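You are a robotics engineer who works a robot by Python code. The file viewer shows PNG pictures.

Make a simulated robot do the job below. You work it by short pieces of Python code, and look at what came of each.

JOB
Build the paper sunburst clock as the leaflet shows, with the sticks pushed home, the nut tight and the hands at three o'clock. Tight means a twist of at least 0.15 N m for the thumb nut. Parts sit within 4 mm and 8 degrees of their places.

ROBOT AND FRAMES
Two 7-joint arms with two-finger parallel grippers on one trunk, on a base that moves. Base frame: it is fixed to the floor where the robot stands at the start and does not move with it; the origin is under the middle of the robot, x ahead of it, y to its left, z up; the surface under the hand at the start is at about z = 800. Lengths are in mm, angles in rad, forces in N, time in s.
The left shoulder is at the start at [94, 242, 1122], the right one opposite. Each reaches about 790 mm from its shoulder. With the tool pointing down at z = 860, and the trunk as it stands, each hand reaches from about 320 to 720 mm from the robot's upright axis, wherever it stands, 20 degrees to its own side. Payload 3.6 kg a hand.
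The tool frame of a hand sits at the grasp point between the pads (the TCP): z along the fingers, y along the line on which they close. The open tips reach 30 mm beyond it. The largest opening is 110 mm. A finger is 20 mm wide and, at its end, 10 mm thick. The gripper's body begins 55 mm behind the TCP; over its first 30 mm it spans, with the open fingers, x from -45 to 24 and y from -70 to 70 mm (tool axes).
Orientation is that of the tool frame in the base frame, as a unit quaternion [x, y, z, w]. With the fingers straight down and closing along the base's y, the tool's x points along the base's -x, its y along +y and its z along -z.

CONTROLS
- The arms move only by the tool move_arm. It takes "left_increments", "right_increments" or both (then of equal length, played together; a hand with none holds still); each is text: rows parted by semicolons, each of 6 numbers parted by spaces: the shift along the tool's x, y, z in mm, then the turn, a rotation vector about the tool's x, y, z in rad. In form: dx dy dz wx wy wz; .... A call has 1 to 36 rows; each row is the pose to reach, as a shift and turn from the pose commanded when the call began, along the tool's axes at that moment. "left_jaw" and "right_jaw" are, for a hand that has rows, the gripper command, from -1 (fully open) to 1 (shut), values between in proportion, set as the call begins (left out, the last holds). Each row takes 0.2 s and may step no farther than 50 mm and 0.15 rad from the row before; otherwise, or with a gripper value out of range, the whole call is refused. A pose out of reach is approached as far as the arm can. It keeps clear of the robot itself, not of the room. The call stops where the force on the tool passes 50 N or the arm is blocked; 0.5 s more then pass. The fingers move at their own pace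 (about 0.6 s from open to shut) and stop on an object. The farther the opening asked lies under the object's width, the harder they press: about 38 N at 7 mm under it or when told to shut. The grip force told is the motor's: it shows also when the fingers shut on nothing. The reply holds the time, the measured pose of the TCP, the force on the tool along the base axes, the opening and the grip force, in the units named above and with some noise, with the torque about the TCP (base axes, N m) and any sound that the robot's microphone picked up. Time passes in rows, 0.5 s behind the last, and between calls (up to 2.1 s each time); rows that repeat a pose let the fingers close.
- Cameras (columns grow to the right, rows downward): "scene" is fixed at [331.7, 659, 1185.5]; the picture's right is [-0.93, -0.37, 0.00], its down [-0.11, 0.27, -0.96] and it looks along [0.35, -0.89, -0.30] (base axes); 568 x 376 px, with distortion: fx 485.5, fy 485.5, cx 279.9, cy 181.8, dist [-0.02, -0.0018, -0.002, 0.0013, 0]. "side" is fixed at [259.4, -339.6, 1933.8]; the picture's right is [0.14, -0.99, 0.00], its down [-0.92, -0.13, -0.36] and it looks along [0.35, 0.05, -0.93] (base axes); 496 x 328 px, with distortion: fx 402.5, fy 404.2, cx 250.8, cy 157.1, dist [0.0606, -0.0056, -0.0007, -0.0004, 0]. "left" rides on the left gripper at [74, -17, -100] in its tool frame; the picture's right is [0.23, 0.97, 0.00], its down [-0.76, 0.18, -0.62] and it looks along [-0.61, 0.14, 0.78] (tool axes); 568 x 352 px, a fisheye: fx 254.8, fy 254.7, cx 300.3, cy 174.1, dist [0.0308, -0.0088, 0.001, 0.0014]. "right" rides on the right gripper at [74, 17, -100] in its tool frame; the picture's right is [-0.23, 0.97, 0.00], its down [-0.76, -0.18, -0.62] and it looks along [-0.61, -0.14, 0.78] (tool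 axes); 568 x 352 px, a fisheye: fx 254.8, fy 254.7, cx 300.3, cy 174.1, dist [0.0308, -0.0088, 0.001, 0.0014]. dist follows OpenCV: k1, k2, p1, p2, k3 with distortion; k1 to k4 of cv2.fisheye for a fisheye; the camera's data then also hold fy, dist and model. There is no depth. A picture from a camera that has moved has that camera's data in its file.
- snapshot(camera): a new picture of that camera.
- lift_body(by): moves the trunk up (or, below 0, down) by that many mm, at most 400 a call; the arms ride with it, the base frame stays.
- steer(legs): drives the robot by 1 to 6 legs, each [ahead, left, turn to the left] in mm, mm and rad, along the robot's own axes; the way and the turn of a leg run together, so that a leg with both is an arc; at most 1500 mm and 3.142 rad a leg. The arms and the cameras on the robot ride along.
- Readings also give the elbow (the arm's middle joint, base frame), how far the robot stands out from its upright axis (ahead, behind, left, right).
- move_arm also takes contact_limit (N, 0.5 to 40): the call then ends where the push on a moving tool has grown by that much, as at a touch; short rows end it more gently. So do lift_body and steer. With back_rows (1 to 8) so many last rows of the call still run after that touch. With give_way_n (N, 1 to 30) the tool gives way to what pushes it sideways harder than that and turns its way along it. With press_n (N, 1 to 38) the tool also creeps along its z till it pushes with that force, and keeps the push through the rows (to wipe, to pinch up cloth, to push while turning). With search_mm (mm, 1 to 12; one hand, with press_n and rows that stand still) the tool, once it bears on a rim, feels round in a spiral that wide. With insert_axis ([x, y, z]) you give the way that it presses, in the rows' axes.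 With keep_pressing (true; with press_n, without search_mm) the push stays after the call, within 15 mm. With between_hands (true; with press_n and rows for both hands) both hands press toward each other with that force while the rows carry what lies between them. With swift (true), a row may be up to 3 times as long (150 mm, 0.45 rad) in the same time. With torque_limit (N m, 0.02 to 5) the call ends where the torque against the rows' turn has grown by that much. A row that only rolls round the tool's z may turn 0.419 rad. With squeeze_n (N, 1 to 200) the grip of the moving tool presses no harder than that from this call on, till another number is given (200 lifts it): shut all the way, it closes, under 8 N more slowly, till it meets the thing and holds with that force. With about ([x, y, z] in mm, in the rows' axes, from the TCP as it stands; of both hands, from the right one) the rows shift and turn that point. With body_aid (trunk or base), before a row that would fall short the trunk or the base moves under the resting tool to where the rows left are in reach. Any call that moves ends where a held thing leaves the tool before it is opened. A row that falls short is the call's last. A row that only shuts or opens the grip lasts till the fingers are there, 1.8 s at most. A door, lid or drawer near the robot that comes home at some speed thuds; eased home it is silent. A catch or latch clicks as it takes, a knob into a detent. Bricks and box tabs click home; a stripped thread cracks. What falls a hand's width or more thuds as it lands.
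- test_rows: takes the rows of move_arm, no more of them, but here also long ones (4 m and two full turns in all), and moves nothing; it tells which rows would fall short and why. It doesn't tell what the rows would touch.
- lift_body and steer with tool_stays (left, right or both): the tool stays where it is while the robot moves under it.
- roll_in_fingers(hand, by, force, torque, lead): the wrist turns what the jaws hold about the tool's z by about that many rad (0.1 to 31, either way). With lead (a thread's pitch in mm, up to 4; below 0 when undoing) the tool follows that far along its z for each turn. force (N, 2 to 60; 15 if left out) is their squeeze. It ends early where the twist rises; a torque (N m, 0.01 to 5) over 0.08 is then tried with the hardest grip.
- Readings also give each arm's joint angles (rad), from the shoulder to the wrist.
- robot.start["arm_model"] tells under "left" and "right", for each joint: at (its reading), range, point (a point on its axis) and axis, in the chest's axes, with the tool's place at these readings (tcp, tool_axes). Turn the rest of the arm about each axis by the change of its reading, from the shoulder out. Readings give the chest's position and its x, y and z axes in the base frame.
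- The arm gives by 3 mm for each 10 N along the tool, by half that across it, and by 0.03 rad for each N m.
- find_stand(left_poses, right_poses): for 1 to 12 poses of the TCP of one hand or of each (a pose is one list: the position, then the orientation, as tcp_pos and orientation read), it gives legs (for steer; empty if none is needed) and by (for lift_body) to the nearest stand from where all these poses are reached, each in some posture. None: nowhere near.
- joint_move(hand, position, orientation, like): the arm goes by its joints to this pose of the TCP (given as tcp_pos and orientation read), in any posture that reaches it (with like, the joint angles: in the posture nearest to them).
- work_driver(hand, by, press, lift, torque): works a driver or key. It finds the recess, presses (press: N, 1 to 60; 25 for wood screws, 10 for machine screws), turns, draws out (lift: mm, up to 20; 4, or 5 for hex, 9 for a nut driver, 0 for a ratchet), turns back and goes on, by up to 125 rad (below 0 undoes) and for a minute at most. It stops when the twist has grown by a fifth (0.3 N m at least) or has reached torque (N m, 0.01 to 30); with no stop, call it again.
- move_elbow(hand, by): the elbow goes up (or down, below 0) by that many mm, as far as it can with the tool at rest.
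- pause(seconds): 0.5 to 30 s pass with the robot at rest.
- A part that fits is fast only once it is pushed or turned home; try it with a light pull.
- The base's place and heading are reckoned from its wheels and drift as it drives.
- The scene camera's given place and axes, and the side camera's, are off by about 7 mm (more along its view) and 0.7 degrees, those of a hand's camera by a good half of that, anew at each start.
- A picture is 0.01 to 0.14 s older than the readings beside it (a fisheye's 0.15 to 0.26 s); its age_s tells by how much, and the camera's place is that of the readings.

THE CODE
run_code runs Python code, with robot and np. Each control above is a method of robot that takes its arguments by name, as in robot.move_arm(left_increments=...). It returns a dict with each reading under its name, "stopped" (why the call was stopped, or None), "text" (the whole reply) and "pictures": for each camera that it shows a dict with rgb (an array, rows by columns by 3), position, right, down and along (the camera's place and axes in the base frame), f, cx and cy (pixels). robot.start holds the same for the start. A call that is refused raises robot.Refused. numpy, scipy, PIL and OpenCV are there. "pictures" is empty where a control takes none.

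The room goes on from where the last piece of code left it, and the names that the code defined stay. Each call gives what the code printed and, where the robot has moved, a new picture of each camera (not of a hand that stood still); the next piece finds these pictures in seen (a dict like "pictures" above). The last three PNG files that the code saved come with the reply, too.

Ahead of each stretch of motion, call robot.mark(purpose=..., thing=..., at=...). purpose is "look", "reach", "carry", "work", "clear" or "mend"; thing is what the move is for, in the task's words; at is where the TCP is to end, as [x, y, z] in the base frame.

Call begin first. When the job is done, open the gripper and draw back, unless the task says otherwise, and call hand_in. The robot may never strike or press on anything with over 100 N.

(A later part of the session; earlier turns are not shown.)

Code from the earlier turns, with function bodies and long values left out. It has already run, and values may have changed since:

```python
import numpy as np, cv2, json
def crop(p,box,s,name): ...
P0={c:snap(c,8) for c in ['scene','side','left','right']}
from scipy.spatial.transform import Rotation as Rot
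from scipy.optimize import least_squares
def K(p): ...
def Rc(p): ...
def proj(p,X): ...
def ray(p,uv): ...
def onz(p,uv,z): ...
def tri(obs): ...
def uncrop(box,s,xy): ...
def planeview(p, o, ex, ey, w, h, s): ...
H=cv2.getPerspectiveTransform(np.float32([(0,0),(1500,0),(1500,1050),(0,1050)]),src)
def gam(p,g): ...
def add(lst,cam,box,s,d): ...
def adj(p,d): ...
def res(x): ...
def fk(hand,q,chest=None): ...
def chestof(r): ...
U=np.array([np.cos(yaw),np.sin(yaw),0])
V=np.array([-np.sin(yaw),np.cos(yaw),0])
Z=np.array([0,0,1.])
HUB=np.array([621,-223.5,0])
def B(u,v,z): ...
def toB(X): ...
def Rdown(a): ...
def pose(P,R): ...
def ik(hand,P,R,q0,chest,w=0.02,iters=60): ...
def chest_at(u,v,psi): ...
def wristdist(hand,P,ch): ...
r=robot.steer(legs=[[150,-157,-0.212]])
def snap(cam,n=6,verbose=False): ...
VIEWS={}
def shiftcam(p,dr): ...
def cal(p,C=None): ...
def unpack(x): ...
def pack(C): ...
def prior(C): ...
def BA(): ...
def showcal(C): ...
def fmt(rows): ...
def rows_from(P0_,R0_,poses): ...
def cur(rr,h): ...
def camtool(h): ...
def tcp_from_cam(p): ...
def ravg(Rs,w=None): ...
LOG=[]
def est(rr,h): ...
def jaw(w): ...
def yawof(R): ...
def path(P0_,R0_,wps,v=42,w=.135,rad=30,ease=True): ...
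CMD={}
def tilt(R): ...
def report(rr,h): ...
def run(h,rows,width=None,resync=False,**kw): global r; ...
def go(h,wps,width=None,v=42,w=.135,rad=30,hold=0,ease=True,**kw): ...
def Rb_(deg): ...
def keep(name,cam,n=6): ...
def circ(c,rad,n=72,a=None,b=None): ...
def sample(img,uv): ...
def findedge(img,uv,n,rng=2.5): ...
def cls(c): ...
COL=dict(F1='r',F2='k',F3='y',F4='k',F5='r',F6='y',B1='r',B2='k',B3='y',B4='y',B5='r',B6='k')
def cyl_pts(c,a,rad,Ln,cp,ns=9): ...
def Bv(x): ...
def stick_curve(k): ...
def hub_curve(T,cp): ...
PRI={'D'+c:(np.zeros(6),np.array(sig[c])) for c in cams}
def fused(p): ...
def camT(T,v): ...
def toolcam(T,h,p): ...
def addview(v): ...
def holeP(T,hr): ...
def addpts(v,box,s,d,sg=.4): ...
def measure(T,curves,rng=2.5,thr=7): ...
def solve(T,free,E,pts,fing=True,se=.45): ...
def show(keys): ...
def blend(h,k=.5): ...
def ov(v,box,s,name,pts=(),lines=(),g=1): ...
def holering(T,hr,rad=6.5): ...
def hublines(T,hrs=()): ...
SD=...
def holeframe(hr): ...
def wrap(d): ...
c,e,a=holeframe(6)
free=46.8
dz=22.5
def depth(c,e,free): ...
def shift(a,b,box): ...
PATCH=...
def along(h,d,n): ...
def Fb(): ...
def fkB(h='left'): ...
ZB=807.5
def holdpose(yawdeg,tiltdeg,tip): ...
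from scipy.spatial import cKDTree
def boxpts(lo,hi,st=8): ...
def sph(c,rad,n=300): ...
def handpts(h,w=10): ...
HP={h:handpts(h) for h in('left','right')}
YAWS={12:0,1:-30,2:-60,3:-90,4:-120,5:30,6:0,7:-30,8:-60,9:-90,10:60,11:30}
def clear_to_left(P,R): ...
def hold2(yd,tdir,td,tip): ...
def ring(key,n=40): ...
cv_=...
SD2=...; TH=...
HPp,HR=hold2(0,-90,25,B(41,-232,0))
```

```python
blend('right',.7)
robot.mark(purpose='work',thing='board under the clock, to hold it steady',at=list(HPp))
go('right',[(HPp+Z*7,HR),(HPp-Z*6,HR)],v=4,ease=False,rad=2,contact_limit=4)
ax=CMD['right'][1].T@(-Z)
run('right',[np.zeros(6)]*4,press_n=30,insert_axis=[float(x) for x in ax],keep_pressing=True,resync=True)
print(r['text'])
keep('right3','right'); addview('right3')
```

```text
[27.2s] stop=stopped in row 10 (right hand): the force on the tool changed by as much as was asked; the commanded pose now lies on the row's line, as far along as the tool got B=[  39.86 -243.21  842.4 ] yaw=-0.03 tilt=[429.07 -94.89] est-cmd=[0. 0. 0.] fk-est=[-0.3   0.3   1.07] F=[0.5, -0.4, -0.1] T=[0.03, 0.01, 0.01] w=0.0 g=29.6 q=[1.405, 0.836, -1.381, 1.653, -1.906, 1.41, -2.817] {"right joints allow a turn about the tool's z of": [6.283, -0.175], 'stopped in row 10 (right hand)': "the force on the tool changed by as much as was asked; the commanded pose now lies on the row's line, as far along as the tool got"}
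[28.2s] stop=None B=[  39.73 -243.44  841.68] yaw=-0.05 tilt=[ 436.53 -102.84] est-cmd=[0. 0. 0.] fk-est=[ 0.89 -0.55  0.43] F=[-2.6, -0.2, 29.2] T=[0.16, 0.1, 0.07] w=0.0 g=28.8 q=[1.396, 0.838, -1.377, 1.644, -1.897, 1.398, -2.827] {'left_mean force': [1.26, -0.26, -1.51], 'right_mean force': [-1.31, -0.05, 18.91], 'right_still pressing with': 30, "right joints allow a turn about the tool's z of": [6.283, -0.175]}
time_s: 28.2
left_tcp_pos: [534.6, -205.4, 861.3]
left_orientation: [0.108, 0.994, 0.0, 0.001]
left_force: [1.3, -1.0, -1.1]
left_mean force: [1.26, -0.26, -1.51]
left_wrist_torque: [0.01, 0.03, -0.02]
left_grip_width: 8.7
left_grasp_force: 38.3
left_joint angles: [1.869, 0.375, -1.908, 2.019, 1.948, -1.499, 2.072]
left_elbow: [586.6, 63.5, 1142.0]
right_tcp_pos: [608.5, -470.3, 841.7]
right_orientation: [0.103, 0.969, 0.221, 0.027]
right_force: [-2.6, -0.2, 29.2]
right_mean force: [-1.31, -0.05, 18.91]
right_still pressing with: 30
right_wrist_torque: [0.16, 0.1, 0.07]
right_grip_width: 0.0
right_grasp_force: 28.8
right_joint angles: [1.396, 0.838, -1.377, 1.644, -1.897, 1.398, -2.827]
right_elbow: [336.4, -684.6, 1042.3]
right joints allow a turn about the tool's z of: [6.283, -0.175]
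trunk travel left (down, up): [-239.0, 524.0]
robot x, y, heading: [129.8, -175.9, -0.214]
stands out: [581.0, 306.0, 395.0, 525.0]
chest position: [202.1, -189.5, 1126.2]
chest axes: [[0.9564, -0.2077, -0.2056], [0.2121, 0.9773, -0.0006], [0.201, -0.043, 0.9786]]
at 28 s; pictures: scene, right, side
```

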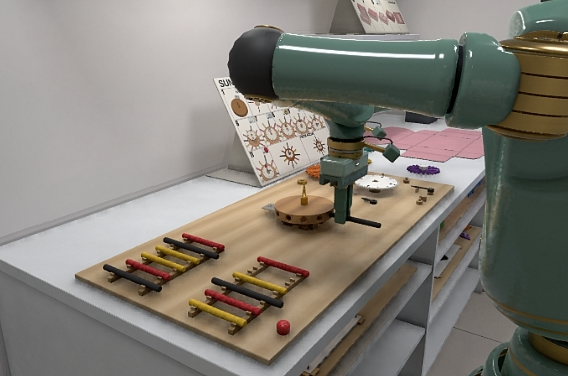

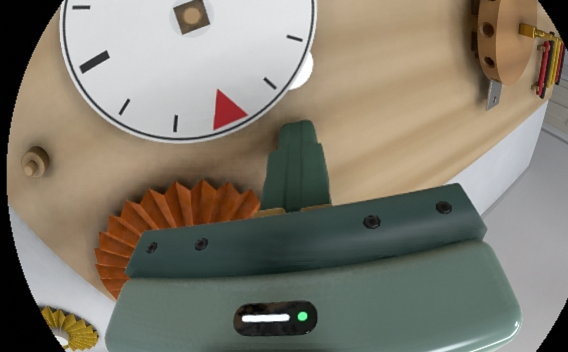

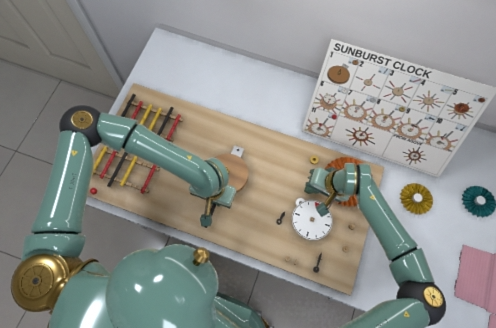

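```python
keep('scene11','scene',6)
robot.mark(purpose='work',thing='black stick',at=list(c+e*(60-28+free)+Z*dz))
def press(h,d,N,n=6,**kw):
    ax=CMD[h][1].T@np.array(d); ax/=np.linalg.norm(ax)
    return run(h,[np.zeros(6)]*n,press_n=N,insert_axis=[float(x) for x in ax],resync=True,**kw)
press('left',-e,18,7)
print(Fb(),fkB(),r['right_force'],r['chest position'],r['chest axes'][0]); print([l for l in r['text'].split('\n') if 'sound' in l or 'click' in l or 'press' in l])
keep('scene12','scene',6)
for k,bx in PATCH.items(): print(k,shift(VIEWS['scene11'],VIEWS['scene12'],bx))
ov('scene12',(260,170,410,250),8,'c.png',lines=hublines(TH,[7,8,9])+[np.array([c+e*50,c+e*200])])
```

```text
[29.8s] stop=None B=[-80.88   0.07 861.96] yaw=-0.35 tilt=[ 2.1  12.82] est-cmd=[0. 0. 0.] fk-est=[-0.22 -0.25  0.96] F=[-16.6, 5.3, 2.4] T=[0.11, 0.41, 0.07] w=8.7 g=38.4 q=[1.868, 0.374, -1.901, 1.981, 1.983, -1.504, 2.028] {'left_mean force': [-11.13, 3.2, 1.06], 'right_mean force': [0.23, 0.0, 28.83], 'right_still pressing with': 30, "left joints allow a turn about the tool's z of": [5.585, -1.047]}
[-11.55   0.78   1.06] [-78.22  -0.96 860.98] [0.9, 0.2, 29.3] [199.7, -188.8, 1126.2] [0.9567, -0.2077, -0.2041]
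['right_still pressing with: 30']
leaflet [0. 0.]
counter [-0.    0.01]
pink [0.03 0.01]
purple [0.01 0.  ]
rackB [-0.02 -0.01]
cap [-0.02  0.01]
corner [ 0.   -0.03]
cFL [-0.03 -0.03]
fan [-0.26 -0.21]
hub [-0.31 -0.23]
spindle [-0.47 -0.17]
minh [-0.04  0.  ]
at 30 s; pictures: scene, left, side, c.png
```

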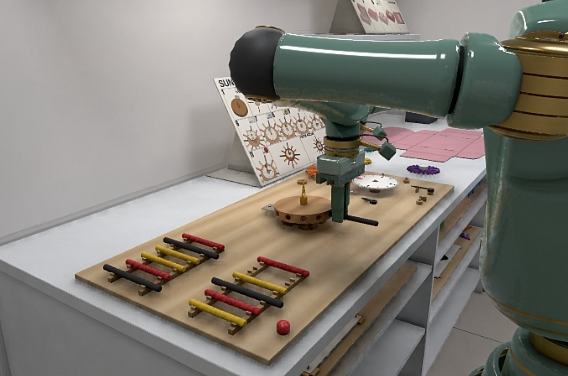

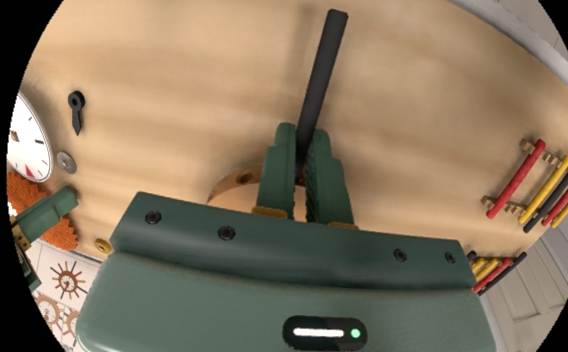

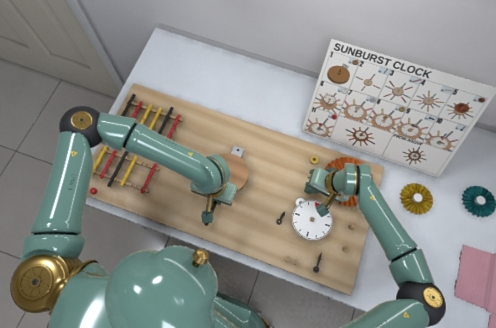

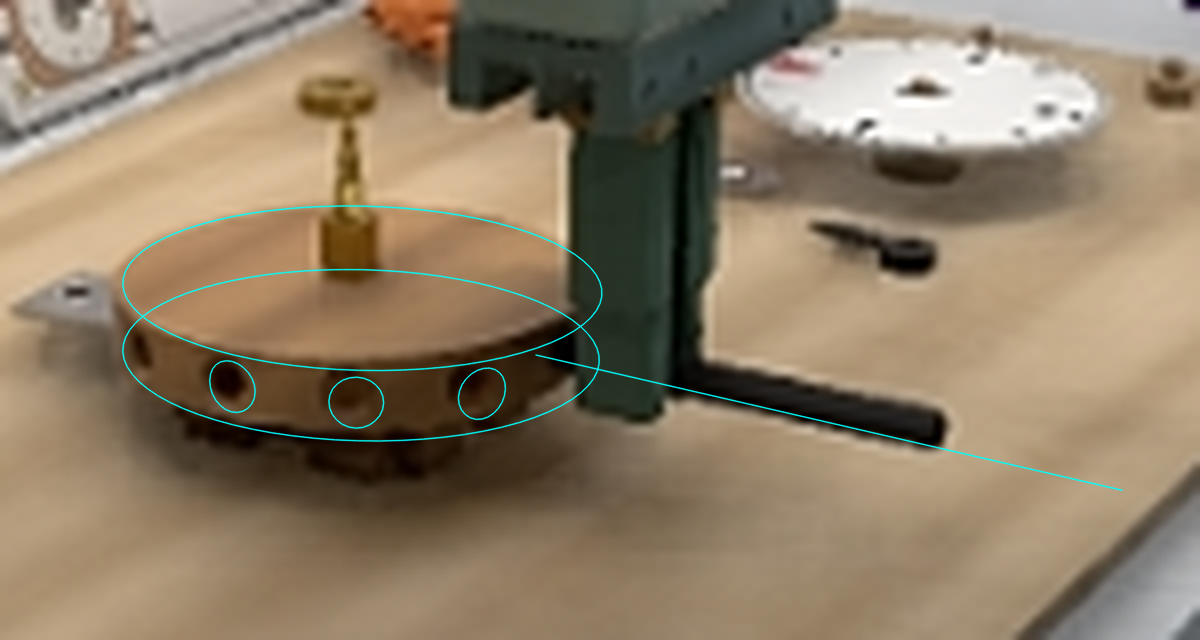

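```python
def fkB(h='left'): return toB(fk(h,r[h+'_joint angles'],chestof(r))[0])
for d in (7.0,2,2,2):
    rows=along('left',e*d,3); rows+=[rows[-1]]*2
    run('left',rows); print(Fb(),fkB(),r['chest position'])
    if Fb()[0]>1.8 or fkB()[0]<-85.5: break
keep('scene13','scene',6)
for k,bx in PATCH.items(): print(k,shift(VIEWS['scene11'],VIEWS['scene13'],bx))
ov('scene13',(260,170,410,250),8,'c.png',lines=hublines(TH,[7,8,9])+[np.array([c+e*50,c+e*200])])
```

```text
[30.9s] stop=None B=[-82.22  -0.04 860.87] yaw=-0.28 tilt=[0.64 1.12] est-cmd=[ 5.5  -1.37 -1.09] fk-est=[-0.34  0.57  1.53] F=[-3.3, 0.7, -0.9] T=[0.07, 0.21, 0.0] w=8.7 g=38.0 q=[1.869, 0.374, -1.904, 1.997, 1.963, -1.501, 2.047] {'left_mean force': [-2.46, 0.95, -1.18], 'right_mean force': [-2.4, 0.29, 31.39], 'right_still pressing with': 30, "left joints allow a turn about the tool's z of": [5.585, -1.047]}
[-2.61  0.41 -1.18] [-82.67   0.45 862.4 ] [200.7, -188.1, 1126.6]
[32.0s] stop=None B=[-83.05  -0.33 861.05] yaw=-0.38 tilt=[-0.21 -3.59] est-cmd=[ 6.58 -1.91 -0.91] fk-est=[-0.08  0.95  1.34] F=[0.7, 0.5, -2.6] T=[-0.04, 0.11, -0.03] w=8.7 g=38.1 q=[1.871, 0.374, -1.906, 2.004, 1.955, -1.499, 2.056] {'left_mean force': [0.54, -0.21, -1.43], 'right_mean force': [-2.39, 0.61, 31.8], 'right_still pressing with': 30, "left joints allow a turn about the tool's z of": [5.585, -1.396]}
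[ 0.57 -0.09 -1.43] [-83.33   0.58 862.39] [200.9, -188.1, 1126.6]
[33.1s] stop=None B=[-85.46   0.46 860.97] yaw=-0.31 tilt=[-0.89 -3.19] est-cmd=[ 6.34 -1.08 -0.99] fk-est=[0.27 0.13 1.51] F=[0.9, 0.0, -1.2] T=[-0.01, 0.04, 0.04] w=8.5 g=38.0 q=[1.873, 0.374, -1.908, 2.011, 1.953, -1.497, 2.063] {'left_mean force': [1.01, 0.28, -1.37], 'right_mean force': [-2.77, 0.71, 31.69], 'right_still pressing with': 30, "left joints allow a turn about the tool's z of": [5.585, -1.396]}
[ 0.93  0.49 -1.37] [-85.22   0.64 862.47] [200.9, -188.1, 1126.6]
[34.2s] stop=None B=[-87.66   1.15 860.9 ] yaw=-0.29 tilt=[-1.33 -4.67] est-cmd=[ 6.29 -0.38 -1.06] fk-est=[ 0.38 -0.06  1.98] F=[1.8, 0.3, -0.8] T=[-0.01, 0.02, 0.03] w=8.5 g=38.0 q=[1.874, 0.377, -1.908, 2.021, 1.95, -1.497, 2.068] {'left_mean force': [0.74, -0.27, -1.23], 'right_mean force': [-2.5, 0.55, 31.71], 'right_still pressing with': 30, "left joints allow a turn about the tool's z of": [5.585, -1.396]}
[ 0.78 -0.11 -1.23] [-87.28   1.17 862.88] [200.9, -188.2, 1126.6]
leaflet [ 0. -0.]
counter [0.01 0.  ]
pink [0.03 0.03]
purple [-0. -0.]
rackB [-0.01 -0.  ]
cap [-0.01 -0.02]
corner [-0.01 -0.02]
cFL [-0.   -0.02]
fan [-0.09  0.03]
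hub [-0.34  0.04]
spindle [-0.34 -0.34]
minh [-0.02  0.02]
at 34 s; pictures: scene, left, side, c.png
```

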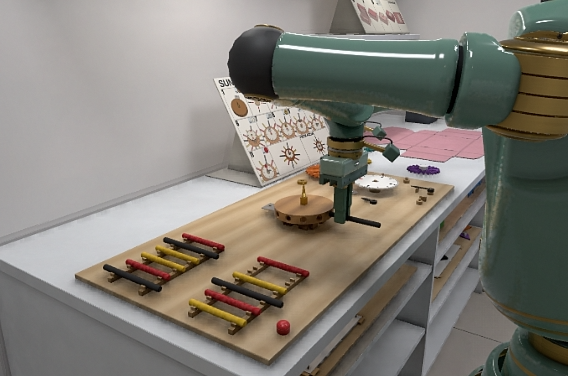

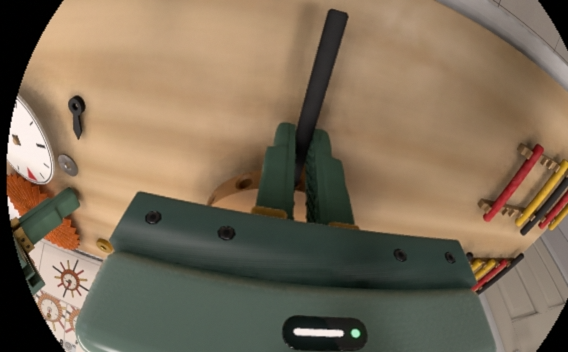

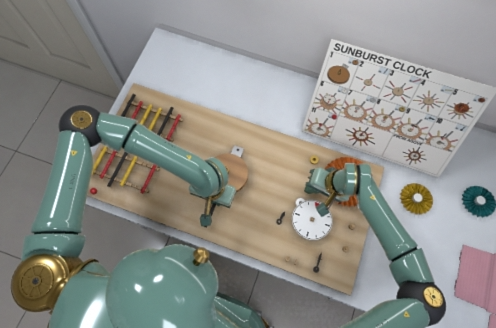

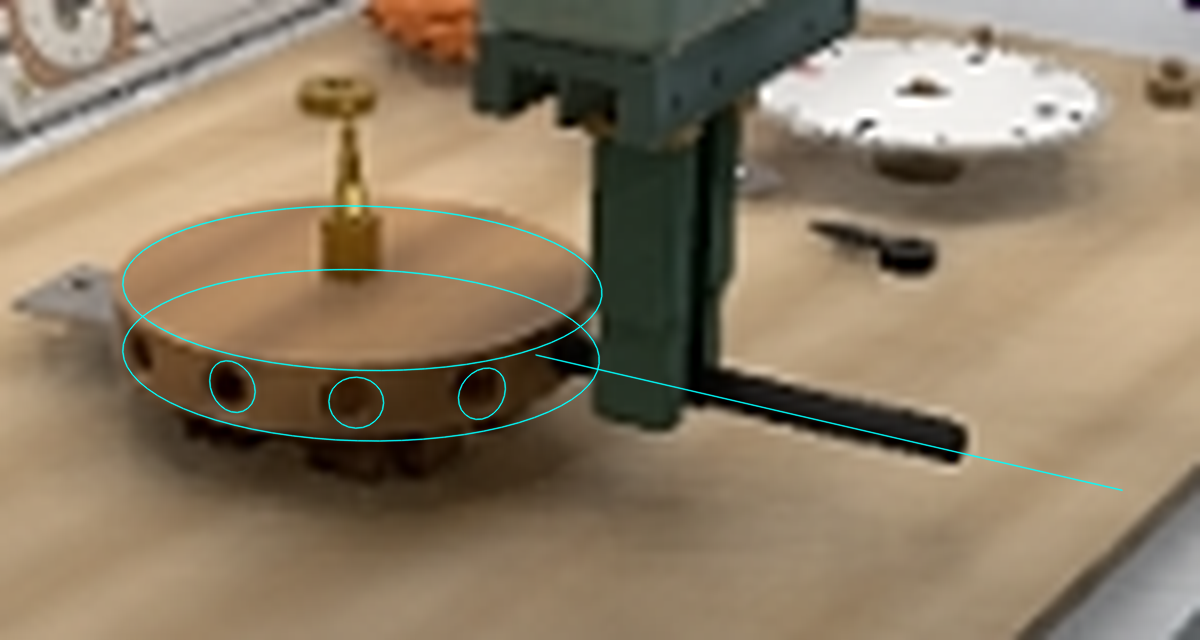

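```python
def fuse(h):
    _,rr,P,R,c_=LOG[-1]; Pf,Rf=fk(h,rr[h+'_joint angles'],chestof(rr))[:2]
    return (2*P+Pf)/3,ravg([R,Rf],[2,1])
def blend(h,k=.5):
    Pm,Rm=fuse(h)
    CMD[h]=(CMD[h][0]+k*(Pm-CMD[h][0]),ravg([CMD[h][1],Rm],[1-k*.6,k*.6]))
def keep(name,cam,n=6):
    p=snap(cam,n); p['stand']=1
    if cam in('left','right'):
        P2,R2=tcp_from_cam(p); P1_,R1=cur(r,cam)
        p['tcp']=((P1_+P2)/2,ravg([R1,R2])); p['w']=r[cam+'_grip_width']
        p['fk']=fk(cam,r[cam+'_joint angles'],chestof(r))[:2]; p['cmd']=CMD[cam]
    VIEWS[name]=p; addview(name); return p
Pm,Rm=fuse('left'); CMD['left']=(Pm+e*.8+Z*.4,Rb_(-.4))
robot.mark(purpose='mend',thing='black stick',at=list(B(-112,0,859.8)))
go('left',[(B(-93,0.2,860.0),Rb_(-.4)),(B(-112,0.2,859.8),Rb_(-.4))],v=10,rad=3)
print(Fb(),fkB())
keep('scene14','scene',8); keep('left14','left'); keep('right14','right')
for k,bx in PATCH.items(): print(k,shift(VIEWS['scene5'],VIEWS['scene14'],bx))
ov('scene14',(260,170,410,250),8,'c.png',lines=hublines(TH,[7,8,9])+[np.array([c+e*50,c+e*200])])
ov('right14',(450,0,568,125),8,'b.png',lines=hublines(TH,[1,2,3]))
```

```text
[36.3s] stop=None B=[-108.64   -0.38  857.77] yaw=-0.30 tilt=[-0.38 -4.83] est-cmd=[ 3.16 -1.28 -2.03] fk-est=[ 0.56 -0.32  1.86] F=[-0.7, -0.7, -1.0] T=[-0.01, 0.0, 0.01] w=8.5 g=37.6 q=[1.878, 0.365, -1.925, 2.087, 1.916, -1.484, 2.147] {'right_still pressing with': 30, "left joints allow a turn about the tool's z of": [5.76, -0.873]}
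[-0.54 -0.83 -1.  ] [-108.03   -0.58  859.63]
leaflet [0.02 0.01]
counter [-0.02 -0.03]
pink [-5.3  -0.62]
purple [-0.63  0.03]
rackB [-0.6  -0.34]
cap [-0.91 -0.49]
corner [-1.23 -0.78]
cFL [-0.3  -0.29]
fan [-0.08  0.08]
hub [-0.56 -0.19]
spindle [-0.57 -0.04]
minh [-0.75 -0.23]
at 36 s; pictures: scene, left, side, c.png, b.png
```

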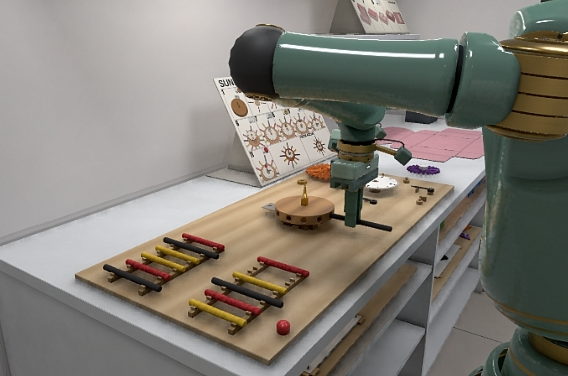

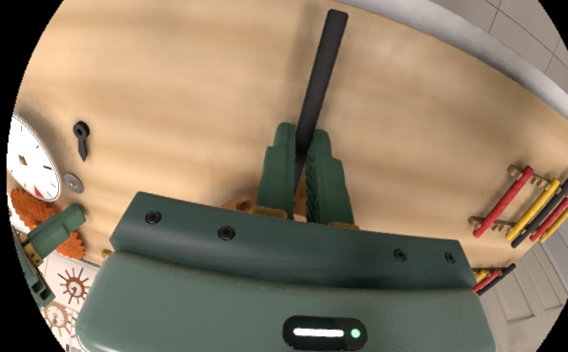

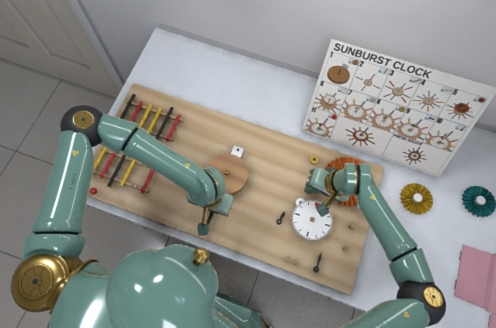

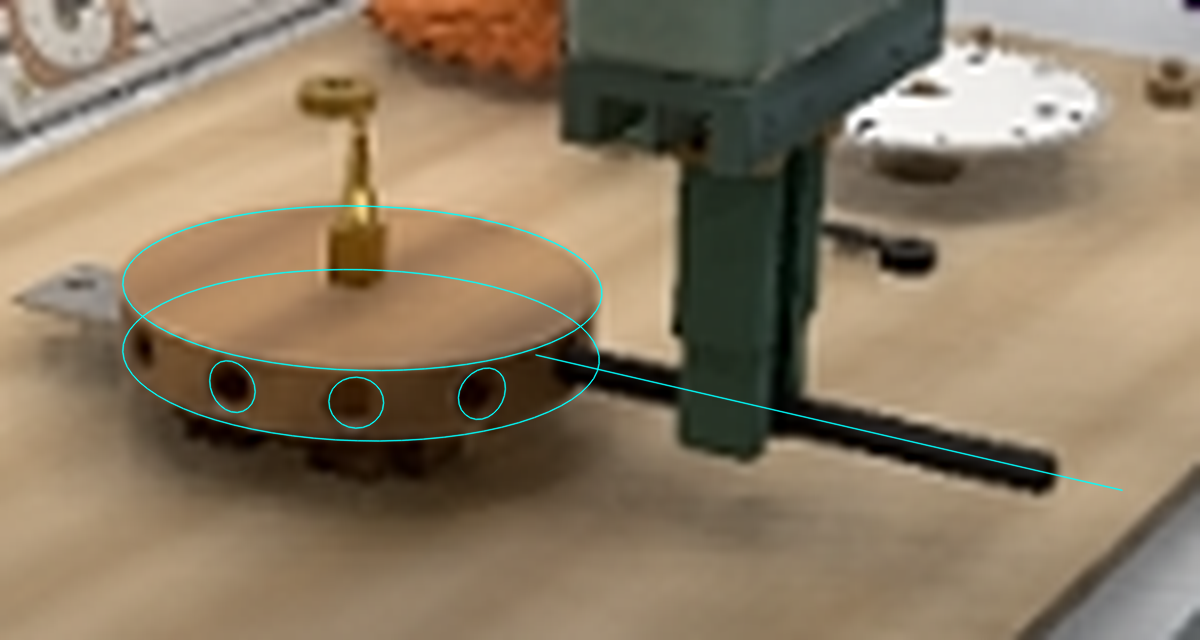

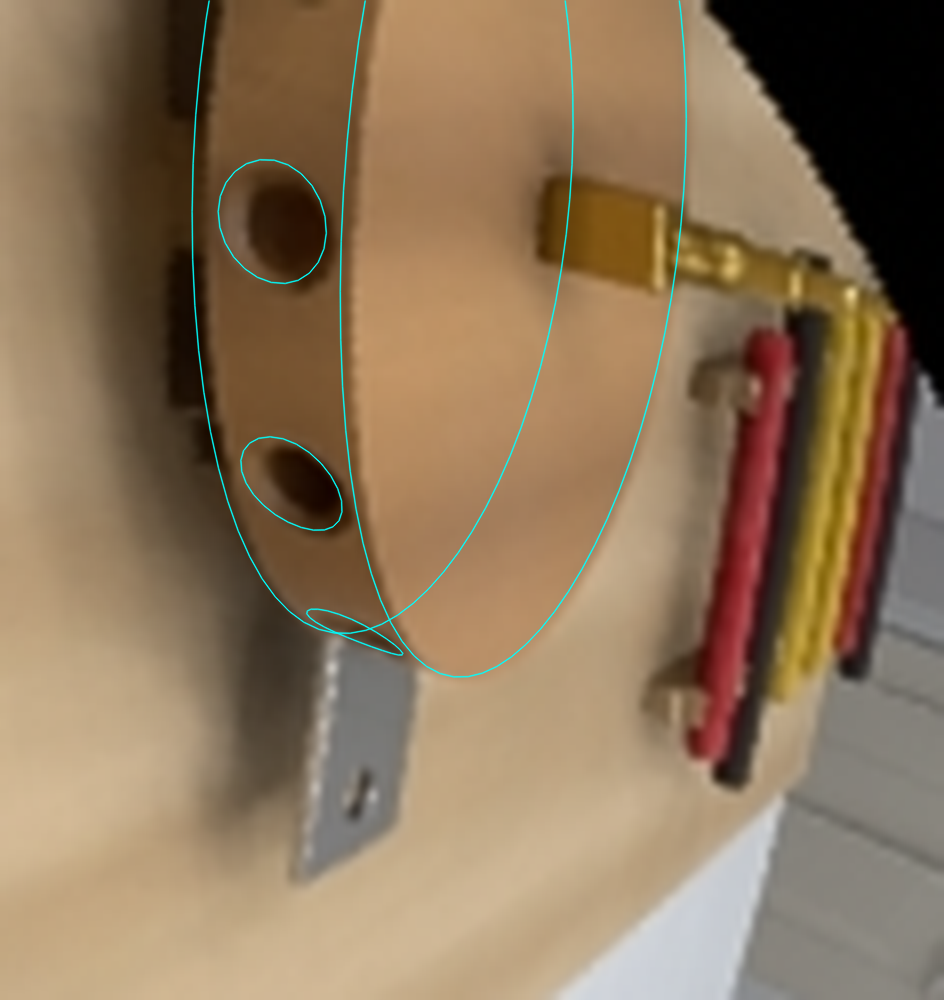

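```python
Pm,Rm=fuse('left'); CMD['left']=(Pm,Rm)
robot.mark(purpose='work',thing='black stick',at=list(B(-81,0,859.6)))
go('left',[(B(-100,0,859.4),Rb_(-.4)),(B(-78,0,859.4),Rb_(-.4))],v=4,ease=False,rad=2,contact_limit=4)
print(Fb(),fkB())
def pushrows(h,e,over,n,kz=.2,kp=.0012):
    R=CMD[h][1]; t=np.cross(Z,-e)   # nose-up is a turn about -t
    return [np.r_[R.T@(-e*s-Z*kz*s),R.T@(-t*kp*s)] for s in np.linspace(0,over,n+1)[1:]]
rows=pushrows('left',e,10.5,6); rows+=[rows[-1]]*3
run('left',rows)
print(Fb(),fkB(),r['right_force'])
keep('scene15','scene',6); keep('right15','right')
for k,bx in PATCH.items(): print(k,shift(VIEWS['scene14'],VIEWS['scene15'],bx))
ov('scene15',(260,170,410,250),8,'c.png',lines=hublines(TH,[7,8,9])+[np.array([c+e*50,c+e*200])])
```

```text
[38.1s] stop=stopped in row 7 (left hand): the force on the tool changed by as much as was asked; the commanded pose now lies on the row's line, as far along as the tool got B=[-89.56  -1.09 860.09] yaw=-0.26 tilt=[2.34 3.99] est-cmd=[0. 0. 0.] fk-est=[ 0.44  0.57 -0.35] F=[0.5, 1.7, -0.1] T=[0.03, -0.01, 0.06] w=8.5 g=38.0 q=[1.871, 0.367, -1.915, 2.014, 1.953, -1.491, 2.068] {'right_still pressing with': 30, "left joints allow a turn about the tool's z of": [5.585, -1.396], 'stopped in row 7 (left hand)': "the force on the tool changed by as much as was asked; the commanded pose now lies on the row's line, as far along as the tool got"}
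[ 0.13  1.77 -0.1 ] [-89.25  -0.44 859.75]
[39.9s] stop=None B=[-82.69  -0.5  858.02] yaw=-0.51 tilt=[-2.19 -7.12] est-cmd=[-3.41  1.44  0.03] fk-est=[-0.38  0.31  0.9 ] F=[-7.1, 5.5, 4.2] T=[0.09, 0.08, 0.13] w=8.5 g=38.0 q=[1.868, 0.368, -1.915, 1.998, 1.944, -1.491, 2.051] {'left_mean force': [-6.16, 4.49, 4.75], 'right_mean force': [-0.5, 0.07, 30.37], 'right_still pressing with': 30, "left joints allow a turn about the tool's z of": [5.585, -1.047]}
[-6.97  3.09  4.75] [-83.12  -0.28 858.92] [-0.9, 0.4, 29.5]
leaflet [0. 0.]
counter [-0.01  0.  ]
pink None
purple [0.02 0.02]
rackB [-0.01 -0.02]
cap [-0.01 -0.02]
corner [ 0.03 -0.03]
cFL [-0.03 -0.01]
fan [-0.09 -0.1 ]
hub [-0.09 -0.11]
spindle [-0.14  0.  ]
minh [ 0.01 -0.01]
at 40 s; pictures: scene, left, side, c.png
```

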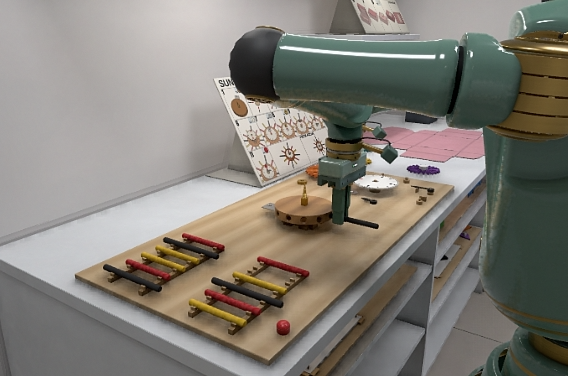

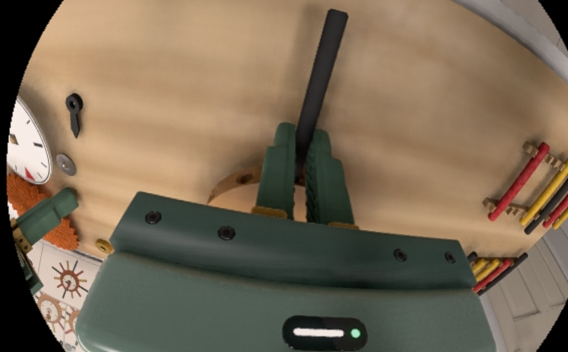

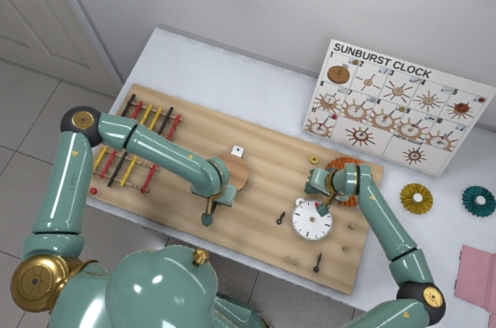

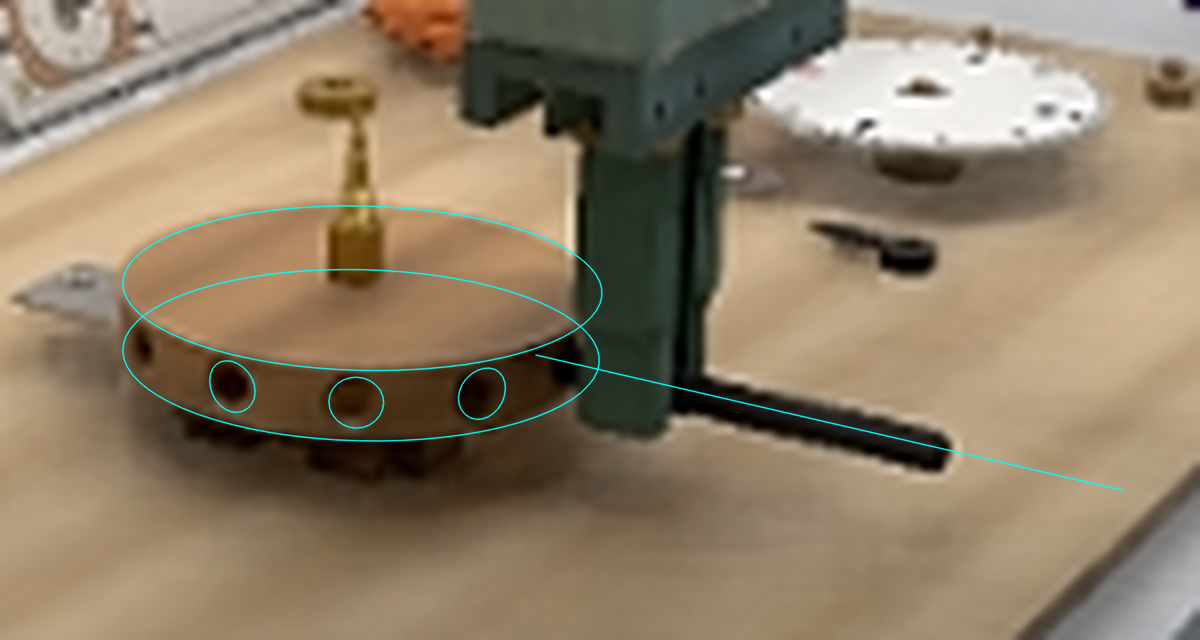

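```python
rows=pushrows('left',e,7.5,5,kz=.08,kp=.0004); rows=[x+np.r_[CMD['left'][1].T@V*.6*(i+1)/5,0,0,0] for i,x in enumerate(rows)]; rows+=[rows[-1]]*3
run('left',rows)
print(Fb(),fkB(),r['right_force'])
keep('scene16','scene',6); keep('right16','right'); keep('left16','left')
for k,bx in PATCH.items(): print(k,shift(VIEWS['scene14'],VIEWS['scene16'],bx))
ov('scene16',(260,170,410,250),8,'c.png',lines=hublines(TH,[7,8,9])+[np.array([c+e*50,c+e*200])])
```

```text
[41.6s] stop=None B=[-79.31  -0.26 857.91] yaw=-0.69 tilt=[0.41 7.12] est-cmd=[-7.49  2.03  0.52] fk-est=[-2.27 -1.07 -0.98] F=[-19.4, 9.2, 6.7] T=[0.18, 0.31, 0.06] w=8.5 g=37.8 q=[1.862, 0.368, -1.911, 1.974, 1.963, -1.491, 2.019] {'left_mean force': [-19.54, 7.74, 6.5], 'right_mean force': [3.49, -1.93, 29.0], 'right_still pressing with': 30, "left joints allow a turn about the tool's z of": [5.585, -1.047]}
[-20.73   3.44   6.5 ] [-81.3   -1.78 856.93] [3.3, -2.2, 29.9]
leaflet [0. 0.]
counter [-0.01 -0.  ]
pink None
purple [0.03 0.02]
rackB [-1.15 -0.58]
cap [-2.14 -0.62]
corner [-2.53 -0.85]
cFL [-0.87 -0.78]
fan [-0.02 -0.14]
hub [-0.81 -0.34]
spindle [-0.91 -0.13]
minh [-0.43 -0.01]
at 42 s; pictures: scene, side, c.png
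```

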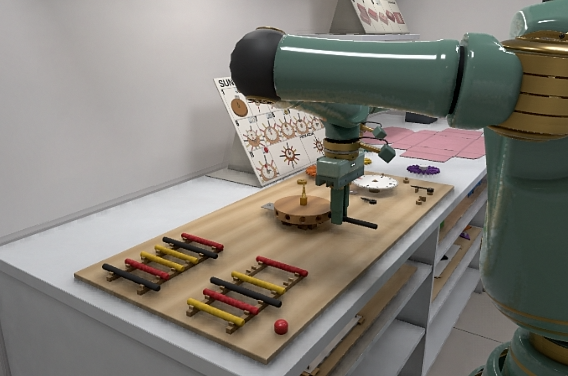

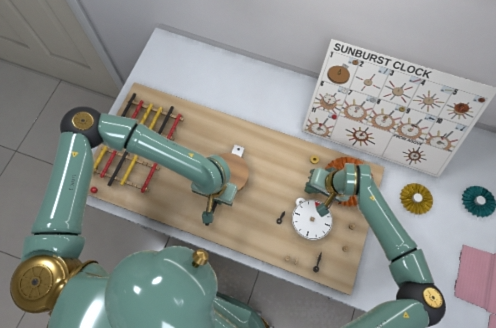

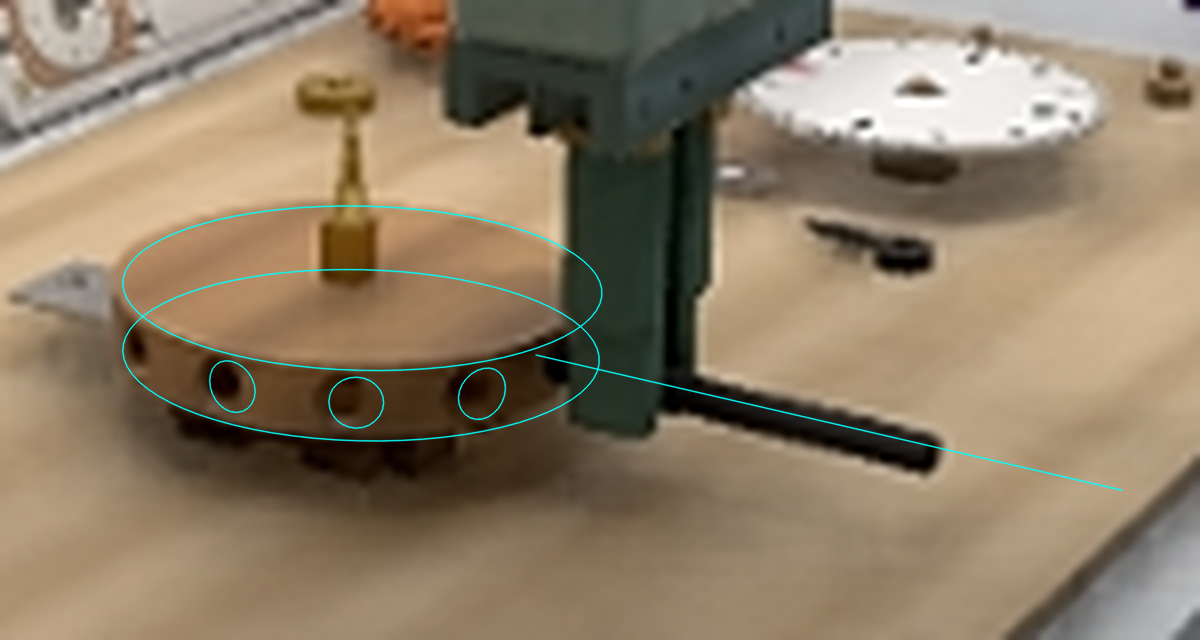

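```python
Pm,Rm=fuse('left')
tgt=B(-81.5,-0.3,859.0)
go('left',[(tgt,Rb_(-.6))],v=3,ease=False,hold=2); print(Fb(),fkB())
for d in (2,2,2):
    rows=along('left',e*d,2); rows+=[rows[-1]]*2
    run('left',rows); print(Fb(),fkB())
    if Fb()[0]>1.8 or fkB()[0]<-84.5: break
keep('scene17','scene',6)
for k,bx in PATCH.items(): print(k,shift(VIEWS['scene16'],VIEWS['scene17'],bx))
```

```text
[43.0s] stop=None B=[-81.81  -0.1  858.44] yaw=-0.54 tilt=[-1.98 -1.06] est-cmd=[-0.26  0.26 -0.56] fk-est=[-0.85 -0.45  0.42] F=[1.3, 1.1, -1.3] T=[0.04, 0.01, 0.03] w=8.5 g=38.0 q=[1.868, 0.372, -1.915, 1.997, 1.948, -1.489, 2.042] {'left_mean force': [1.03, -0.09, 0.14], 'right_mean force': [-1.4, -1.58, 31.95], 'right_still pressing with': 30, "left joints allow a turn about the tool's z of": [5.585, -1.047]}
[1.03 0.13 0.14] [-82.55  -0.72 858.86]
[43.8s] stop=None B=[-83.61  -0.65 857.64] yaw=-0.58 tilt=[-2.42 -2.35] est-cmd=[-0.18 -0.34 -1.36] fk-est=[-1.74 -0.47  1.08] F=[0.8, 1.0, 0.8] T=[0.04, -0.02, 0.0] w=8.5 g=38.2 q=[1.868, 0.37, -1.916, 2.005, 1.943, -1.487, 2.051] {'left_mean force': [0.97, 0.92, 0.99], 'right_mean force': [-1.15, -2.62, 31.56], 'right_still pressing with': 30, "left joints allow a turn about the tool's z of": [5.585, -1.047]}
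[0.75 1.1  0.99] [-85.21  -1.48 858.71]
leaflet [-0.  0.]
counter [0. 0.]
pink [ 0.01 -0.01]
purple [-0.02 -0.  ]
rackB [-0.01  0.01]
cap [-0.01 -0.01]
corner [ 0.   -0.01]
cFL [-0.   -0.01]
fan [0.97 0.21]
hub [0.34 0.05]
spindle [0.39 0.15]
minh [-0.01 -0.01]
at 44 s; pictures: scene, left, side
```

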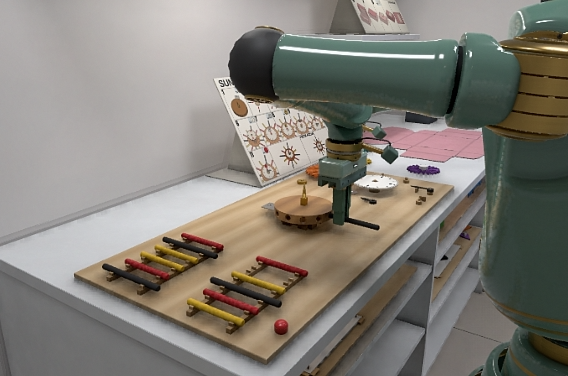

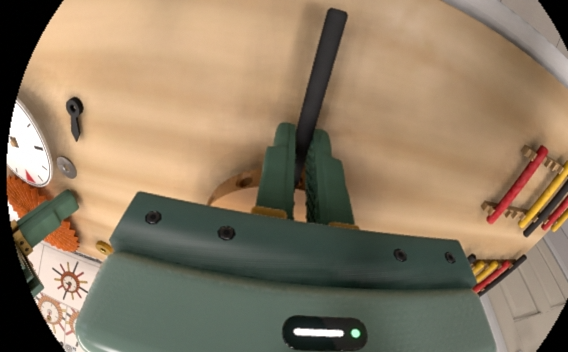

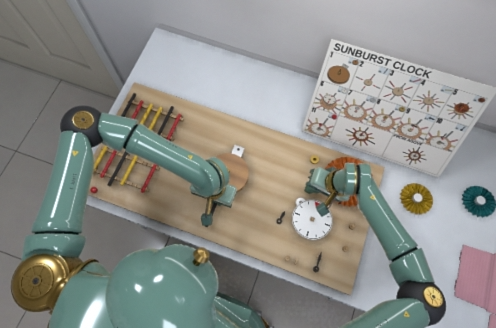

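```python
from scipy.ndimage import gaussian_filter
# leaflet plane -> side picture (same homography as before)
Hl=H.copy()
def toimg(xy): return cv2.perspectiveTransform(np.float64(xy).reshape(-1,1,2),Hl).reshape(-1,2)
def fromimg(uv): return cv2.perspectiveTransform(np.float64(uv).reshape(-1,1,2),np.linalg.inv(Hl)).reshape(-1,2)
img=P0['side']['rgb'].astype(float)
def fitpanel(cx,cy,half,sc0,kind,hrs,az0,el0,excl=None):
    c4=toimg([(cx-half[0],cy-half[1]),(cx+half[0],cy-half[1]),(cx+half[0],cy+half[1]),(cx-half[0],cy+half[1])])
    x0,y0=np.floor(c4.min(0)).astype(int)-2; x1,y1=np.ceil(c4.max(0)).astype(int)+3; ss=6
    gx,gy=np.meshgrid((np.arange((x1-x0)*ss)+.5)/ss-.5+x0,(np.arange((y1-y0)*ss)+.5)/ss-.5+y0)
    Lq=fromimg(np.c_[gx.ravel(),gy.ravel()]).reshape(*gx.shape,2)-[cx,cy]
    Lp=Lq[ss//2::ss,ss//2::ss]; m=(np.abs(Lp[...,0])<half[0])&(np.abs(Lp[...,1])<half[1])
    if excl is not None: m&=~excl(Lp[...,0]+cx,Lp[...,1]+cy)
    obs=img[y0:y1,x0:x1][m]
    def layers(p):
        ox,oy,sx,sy,sh,az,pk,r0,bl,dy=p
        X=(Lq[...,0]-ox-sh*(Lq[...,1]-oy))/sx; Y=-(Lq[...,1]-oy)/sy
        w_=1-pk*Y; X=X/w_; Y=Y/w_
        st=lambda d:np.clip(.5+d/2.5,0,1)
        Ls={}
        for hr,col,Ln in hrs:
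            a_=az+hr*np.pi/6; t=X*np.sin(a_)+Y*np.cos(a_); n_=X*np.cos(a_)-Y*np.sin(a_)
            lo,hi=(r0,r0+Ln) if Ln>0 else (95,185)
            key=col if Ln>0 else col+str(hr)
            Ls[key]=np.maximum(Ls.get(key,0),st(5-np.abs(n_))*st(t-lo)*st(hi-t))
        if kind=='hub':
            top=st(60-np.hypot(X,Y-dy)); side=st(60-np.hypot(X,Y-np.clip(Y,-dy,dy)))
            out=[v*(1-side) for v in Ls.values()]+[side*(1-top),top]
        else:
            fan=st(75.5-np.hypot(X,Y-dy)); dial=st(55.5-np.hypot(X,Y-2.2*dy)); mid=st(14-np.hypot(X,Y-3*dy))
            out=[v*(1-fan) for v in Ls.values()]+[fan*(1-dial),dial*(1-mid),mid]
        return np.stack([gaussian_filter(o,abs(bl)*ss)[ss//2::ss,ss//2::ss][m] for o in out]+[np.ones(m.sum()),Lp[...,0][m]/100,Lp[...,1][m]/100],1)
    def res(p):
        A=layers(p); co=np.linalg.lstsq(A,obs,rcond=None)[0]; return (A@co-obs).ravel()
    s=least_squares(res,[0,0,sc0,sc0*el0,0,az0,0,33,.6,8 if el0<.95 else 0],x_scale=[1,1,.01,.01,.01,.01,1e-4,1,.05,1],diff_step=None,loss='soft_l1',f_scale=8)
    J=s.jac; sd=np.sqrt(np.diag(np.linalg.pinv(J.T@J)))*np.std(s.fun)*1.7
    return s.x,sd,np.std(s.fun)
allh=[(h_,['k','r','y'][h_%3],125 if h_%3==0 else 95) for h_ in range(12)]
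for nm,args in dict(above=(1179,897,(135,122),.76,'fan',allh,0,.98),fin=(601,880,(185,142),1.06,'fan',allh,.22,.78),
   s3=(748,299,(136,103),.83,'hub',[(h_,'k',125) for h_ in(0,3,6,9)]+[(h_,'r',-1) for h_ in(1,4,7,10)],.22,.78),
   s4=(1034,297,(130,103),.74,'hub',[(h_,'k',125) for h_ in(0,3,6,9)]+[(h_,'r',95) for h_ in(1,4,7,10)]+[(h_,'y',-1) for h_ in(2,5,8,11)],.22,.78)).items():
    x,sd,rm=fitpanel(*args); print(nm,'r0=%.1f+-%.1f'%(x[7],sd[7]),x[:7],x[6]*1000,x[8:],rm)
```

```text
above r0=37.1+-0.9 [ 0.35  0.15  0.75  0.74  0.    0.   -0.  ] -0.04352594961325938 [ 0.52 -0.27] 6.330589654630145
fin r0=38.9+-0.8 [ 1.68  1.67  1.06  0.82  0.    0.21 -0.  ] -0.04073661368721216 [0.52 9.58] 7.764352071173125
s3 r0=39.4+-1.2 [ 0.43 -0.12  0.81  0.62 -0.    0.21 -0.  ] -0.029967146506246167 [ 0.55 12.11] 6.248839824817089
s4 r0=39.3+-1.2 [ 1.27  3.4   0.73  0.56 -0.01  0.21  0.  ] 0.0004218780131821682 [ 0.55 14.69] 5.987432181529469
at 44 s; pictures: none, as the robot has not moved
```

```python
rows=along('left',-e*7.0,4); rows+=[rows[-1]]*2
robot.mark(purpose='work',thing='black stick',at=list(B(-81,-.5,859)))
run('left',rows); print(Fb(),fkB())
keep('scene18','scene',8); keep('side18','side',6); keep('left18','left'); keep('right18','right')
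GONE={'F2'}
TH['bd']=np.zeros(3); HUB0=TH['hub'].copy()
def bd_apply(T,u,v):
    du,dv,th=T['bd']; return u*np.cos(th)-v*np.sin(th)+du,u*np.sin(th)+v*np.cos(th)+dv
def stick_now(T,k):
    u,v,an=T[k]; u,v=bd_apply(T,u,v); an=an+T['bd'][2]
    return B(u,v,T['sz'][0]),np.cos(an)*U+np.sin(an)*V,an
def stick_curve2(k):
    def f(T,cp):
        c_,a_,an=stick_now(T,k); return cyl_pts(c_,a_,T['sr'][0],T['sL'][0 if COL[k]=='k' else 1],cp)
    return f
TH['hd']=np.zeros(2)
def hub_now(T):
    u,v=bd_apply(T,HUB0[0],HUB0[1]); return u+T['hd'][0],v+T['hd'][1],HUB0[5]+T['bd'][2]
def hub_curve2(T,cp):
    u,v,an=hub_now(T); t=np.linspace(0,2*np.pi,60,endpoint=False)[:,None]; o=np.cos(t)*U+np.sin(t)*V
    return B(u,v,HUB0[2])+HUB0[3]*o,o
hub_curve2.ring=True
PRI['hd']=(np.zeros(2),np.array([.5,.5]))
def track(views,hubviews=None,verbose=True,extra=()):
    global TH,SD
    cv_=[(v,stick_curve2(k),COL[k]) for v in views for k in COL if k not in GONE]+[(v,hub_curve2,'w') for v in (views if hubviews is None else hubviews)]
    PRI['bd']=(TH['bd'].copy(),np.array([1.5,1.5,.005]))
    for rng in(2.5,1.5):
        E=measure(TH,cv_,rng); TH,SD,rs=solve(TH,['bd','hd']+['N'+v for v in views]+list(extra),E,[],fing=False)
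    u,v,an=hub_now(TH); TH['hub']=np.array([u,v,HUB0[2],HUB0[3],HUB0[4],an])
    if verbose: print('bd',TH['bd']*[1,1,1000],'+-',SD['bd']*[1,1,1000],'hd',TH['hd'],'hub',u.round(2),v.round(2),(an*1000).round(1),'n',len(np.concatenate(rs)),'med',np.median(np.abs(np.concatenate(rs))).round(2),{v:TH['N'+v][:3] for v in views if 'N'+v in TH})
TH['bd']=np.array([2.5,0,-.003])
track(['scene18','side18','left18'])
c,e,a=holeframe(6)
TH['ins']=np.array([35.])
def ins_curve(hr,Ln):
    def f(T,cp):
        c_,e_,a_=holeframe(hr); X,O=cyl_pts(c_+e_*(T['ins'][0]+Ln/2),e_,T['sr'][0],Ln,cp); return X,O
    return f
for vv in ['scene18','left18']:
    E=measure(TH,[(vv,ins_curve(6,123.8),'k')],2.5); T2,S2,rs=solve(TH,['ins'],E,[],fing=False); print(vv,T2['ins'],S2)
ov('scene18',(260,170,410,250),8,'c.png',lines=hublines(TH,[7,8,9])+[circ(c+e*160,5,a=V,b=Z)])
```

```text
[45.1s] stop=None B=[-80.57  -0.75 858.55] yaw=-0.61 tilt=[0.07 8.11] est-cmd=[-4.06  0.47 -0.45] fk-est=[ 2.03 -0.5   0.79] F=[-7.3, 3.1, 0.6] T=[0.04, 0.2, -0.01] w=8.5 g=38.1 q=[1.868, 0.37, -1.911, 1.979, 1.965, -1.491, 2.023] {'left_mean force': [-8.22, 2.88, 0.44], 'right_mean force': [0.48, -1.83, 30.3], 'right_still pressing with': 30, "left joints allow a turn about the tool's z of": [5.585, -1.047]}
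[-8.64  1.08  0.44] [-78.48  -0.81 859.33]
bd [ 3.46 -0.46 -3.04] +- [0.21 0.07 0.64] hd [0.95 0.08] hub 1.51 -2.0 -12.1 n 584 med 0.43 {'left18': array([-0.33, -0.09,  0.48])}
scene18 [35.15] {'ins': array([0.62])}
left18 [35.57] {'ins': array([0.12])}
at 45 s; pictures: scene, left, side, c.png
```

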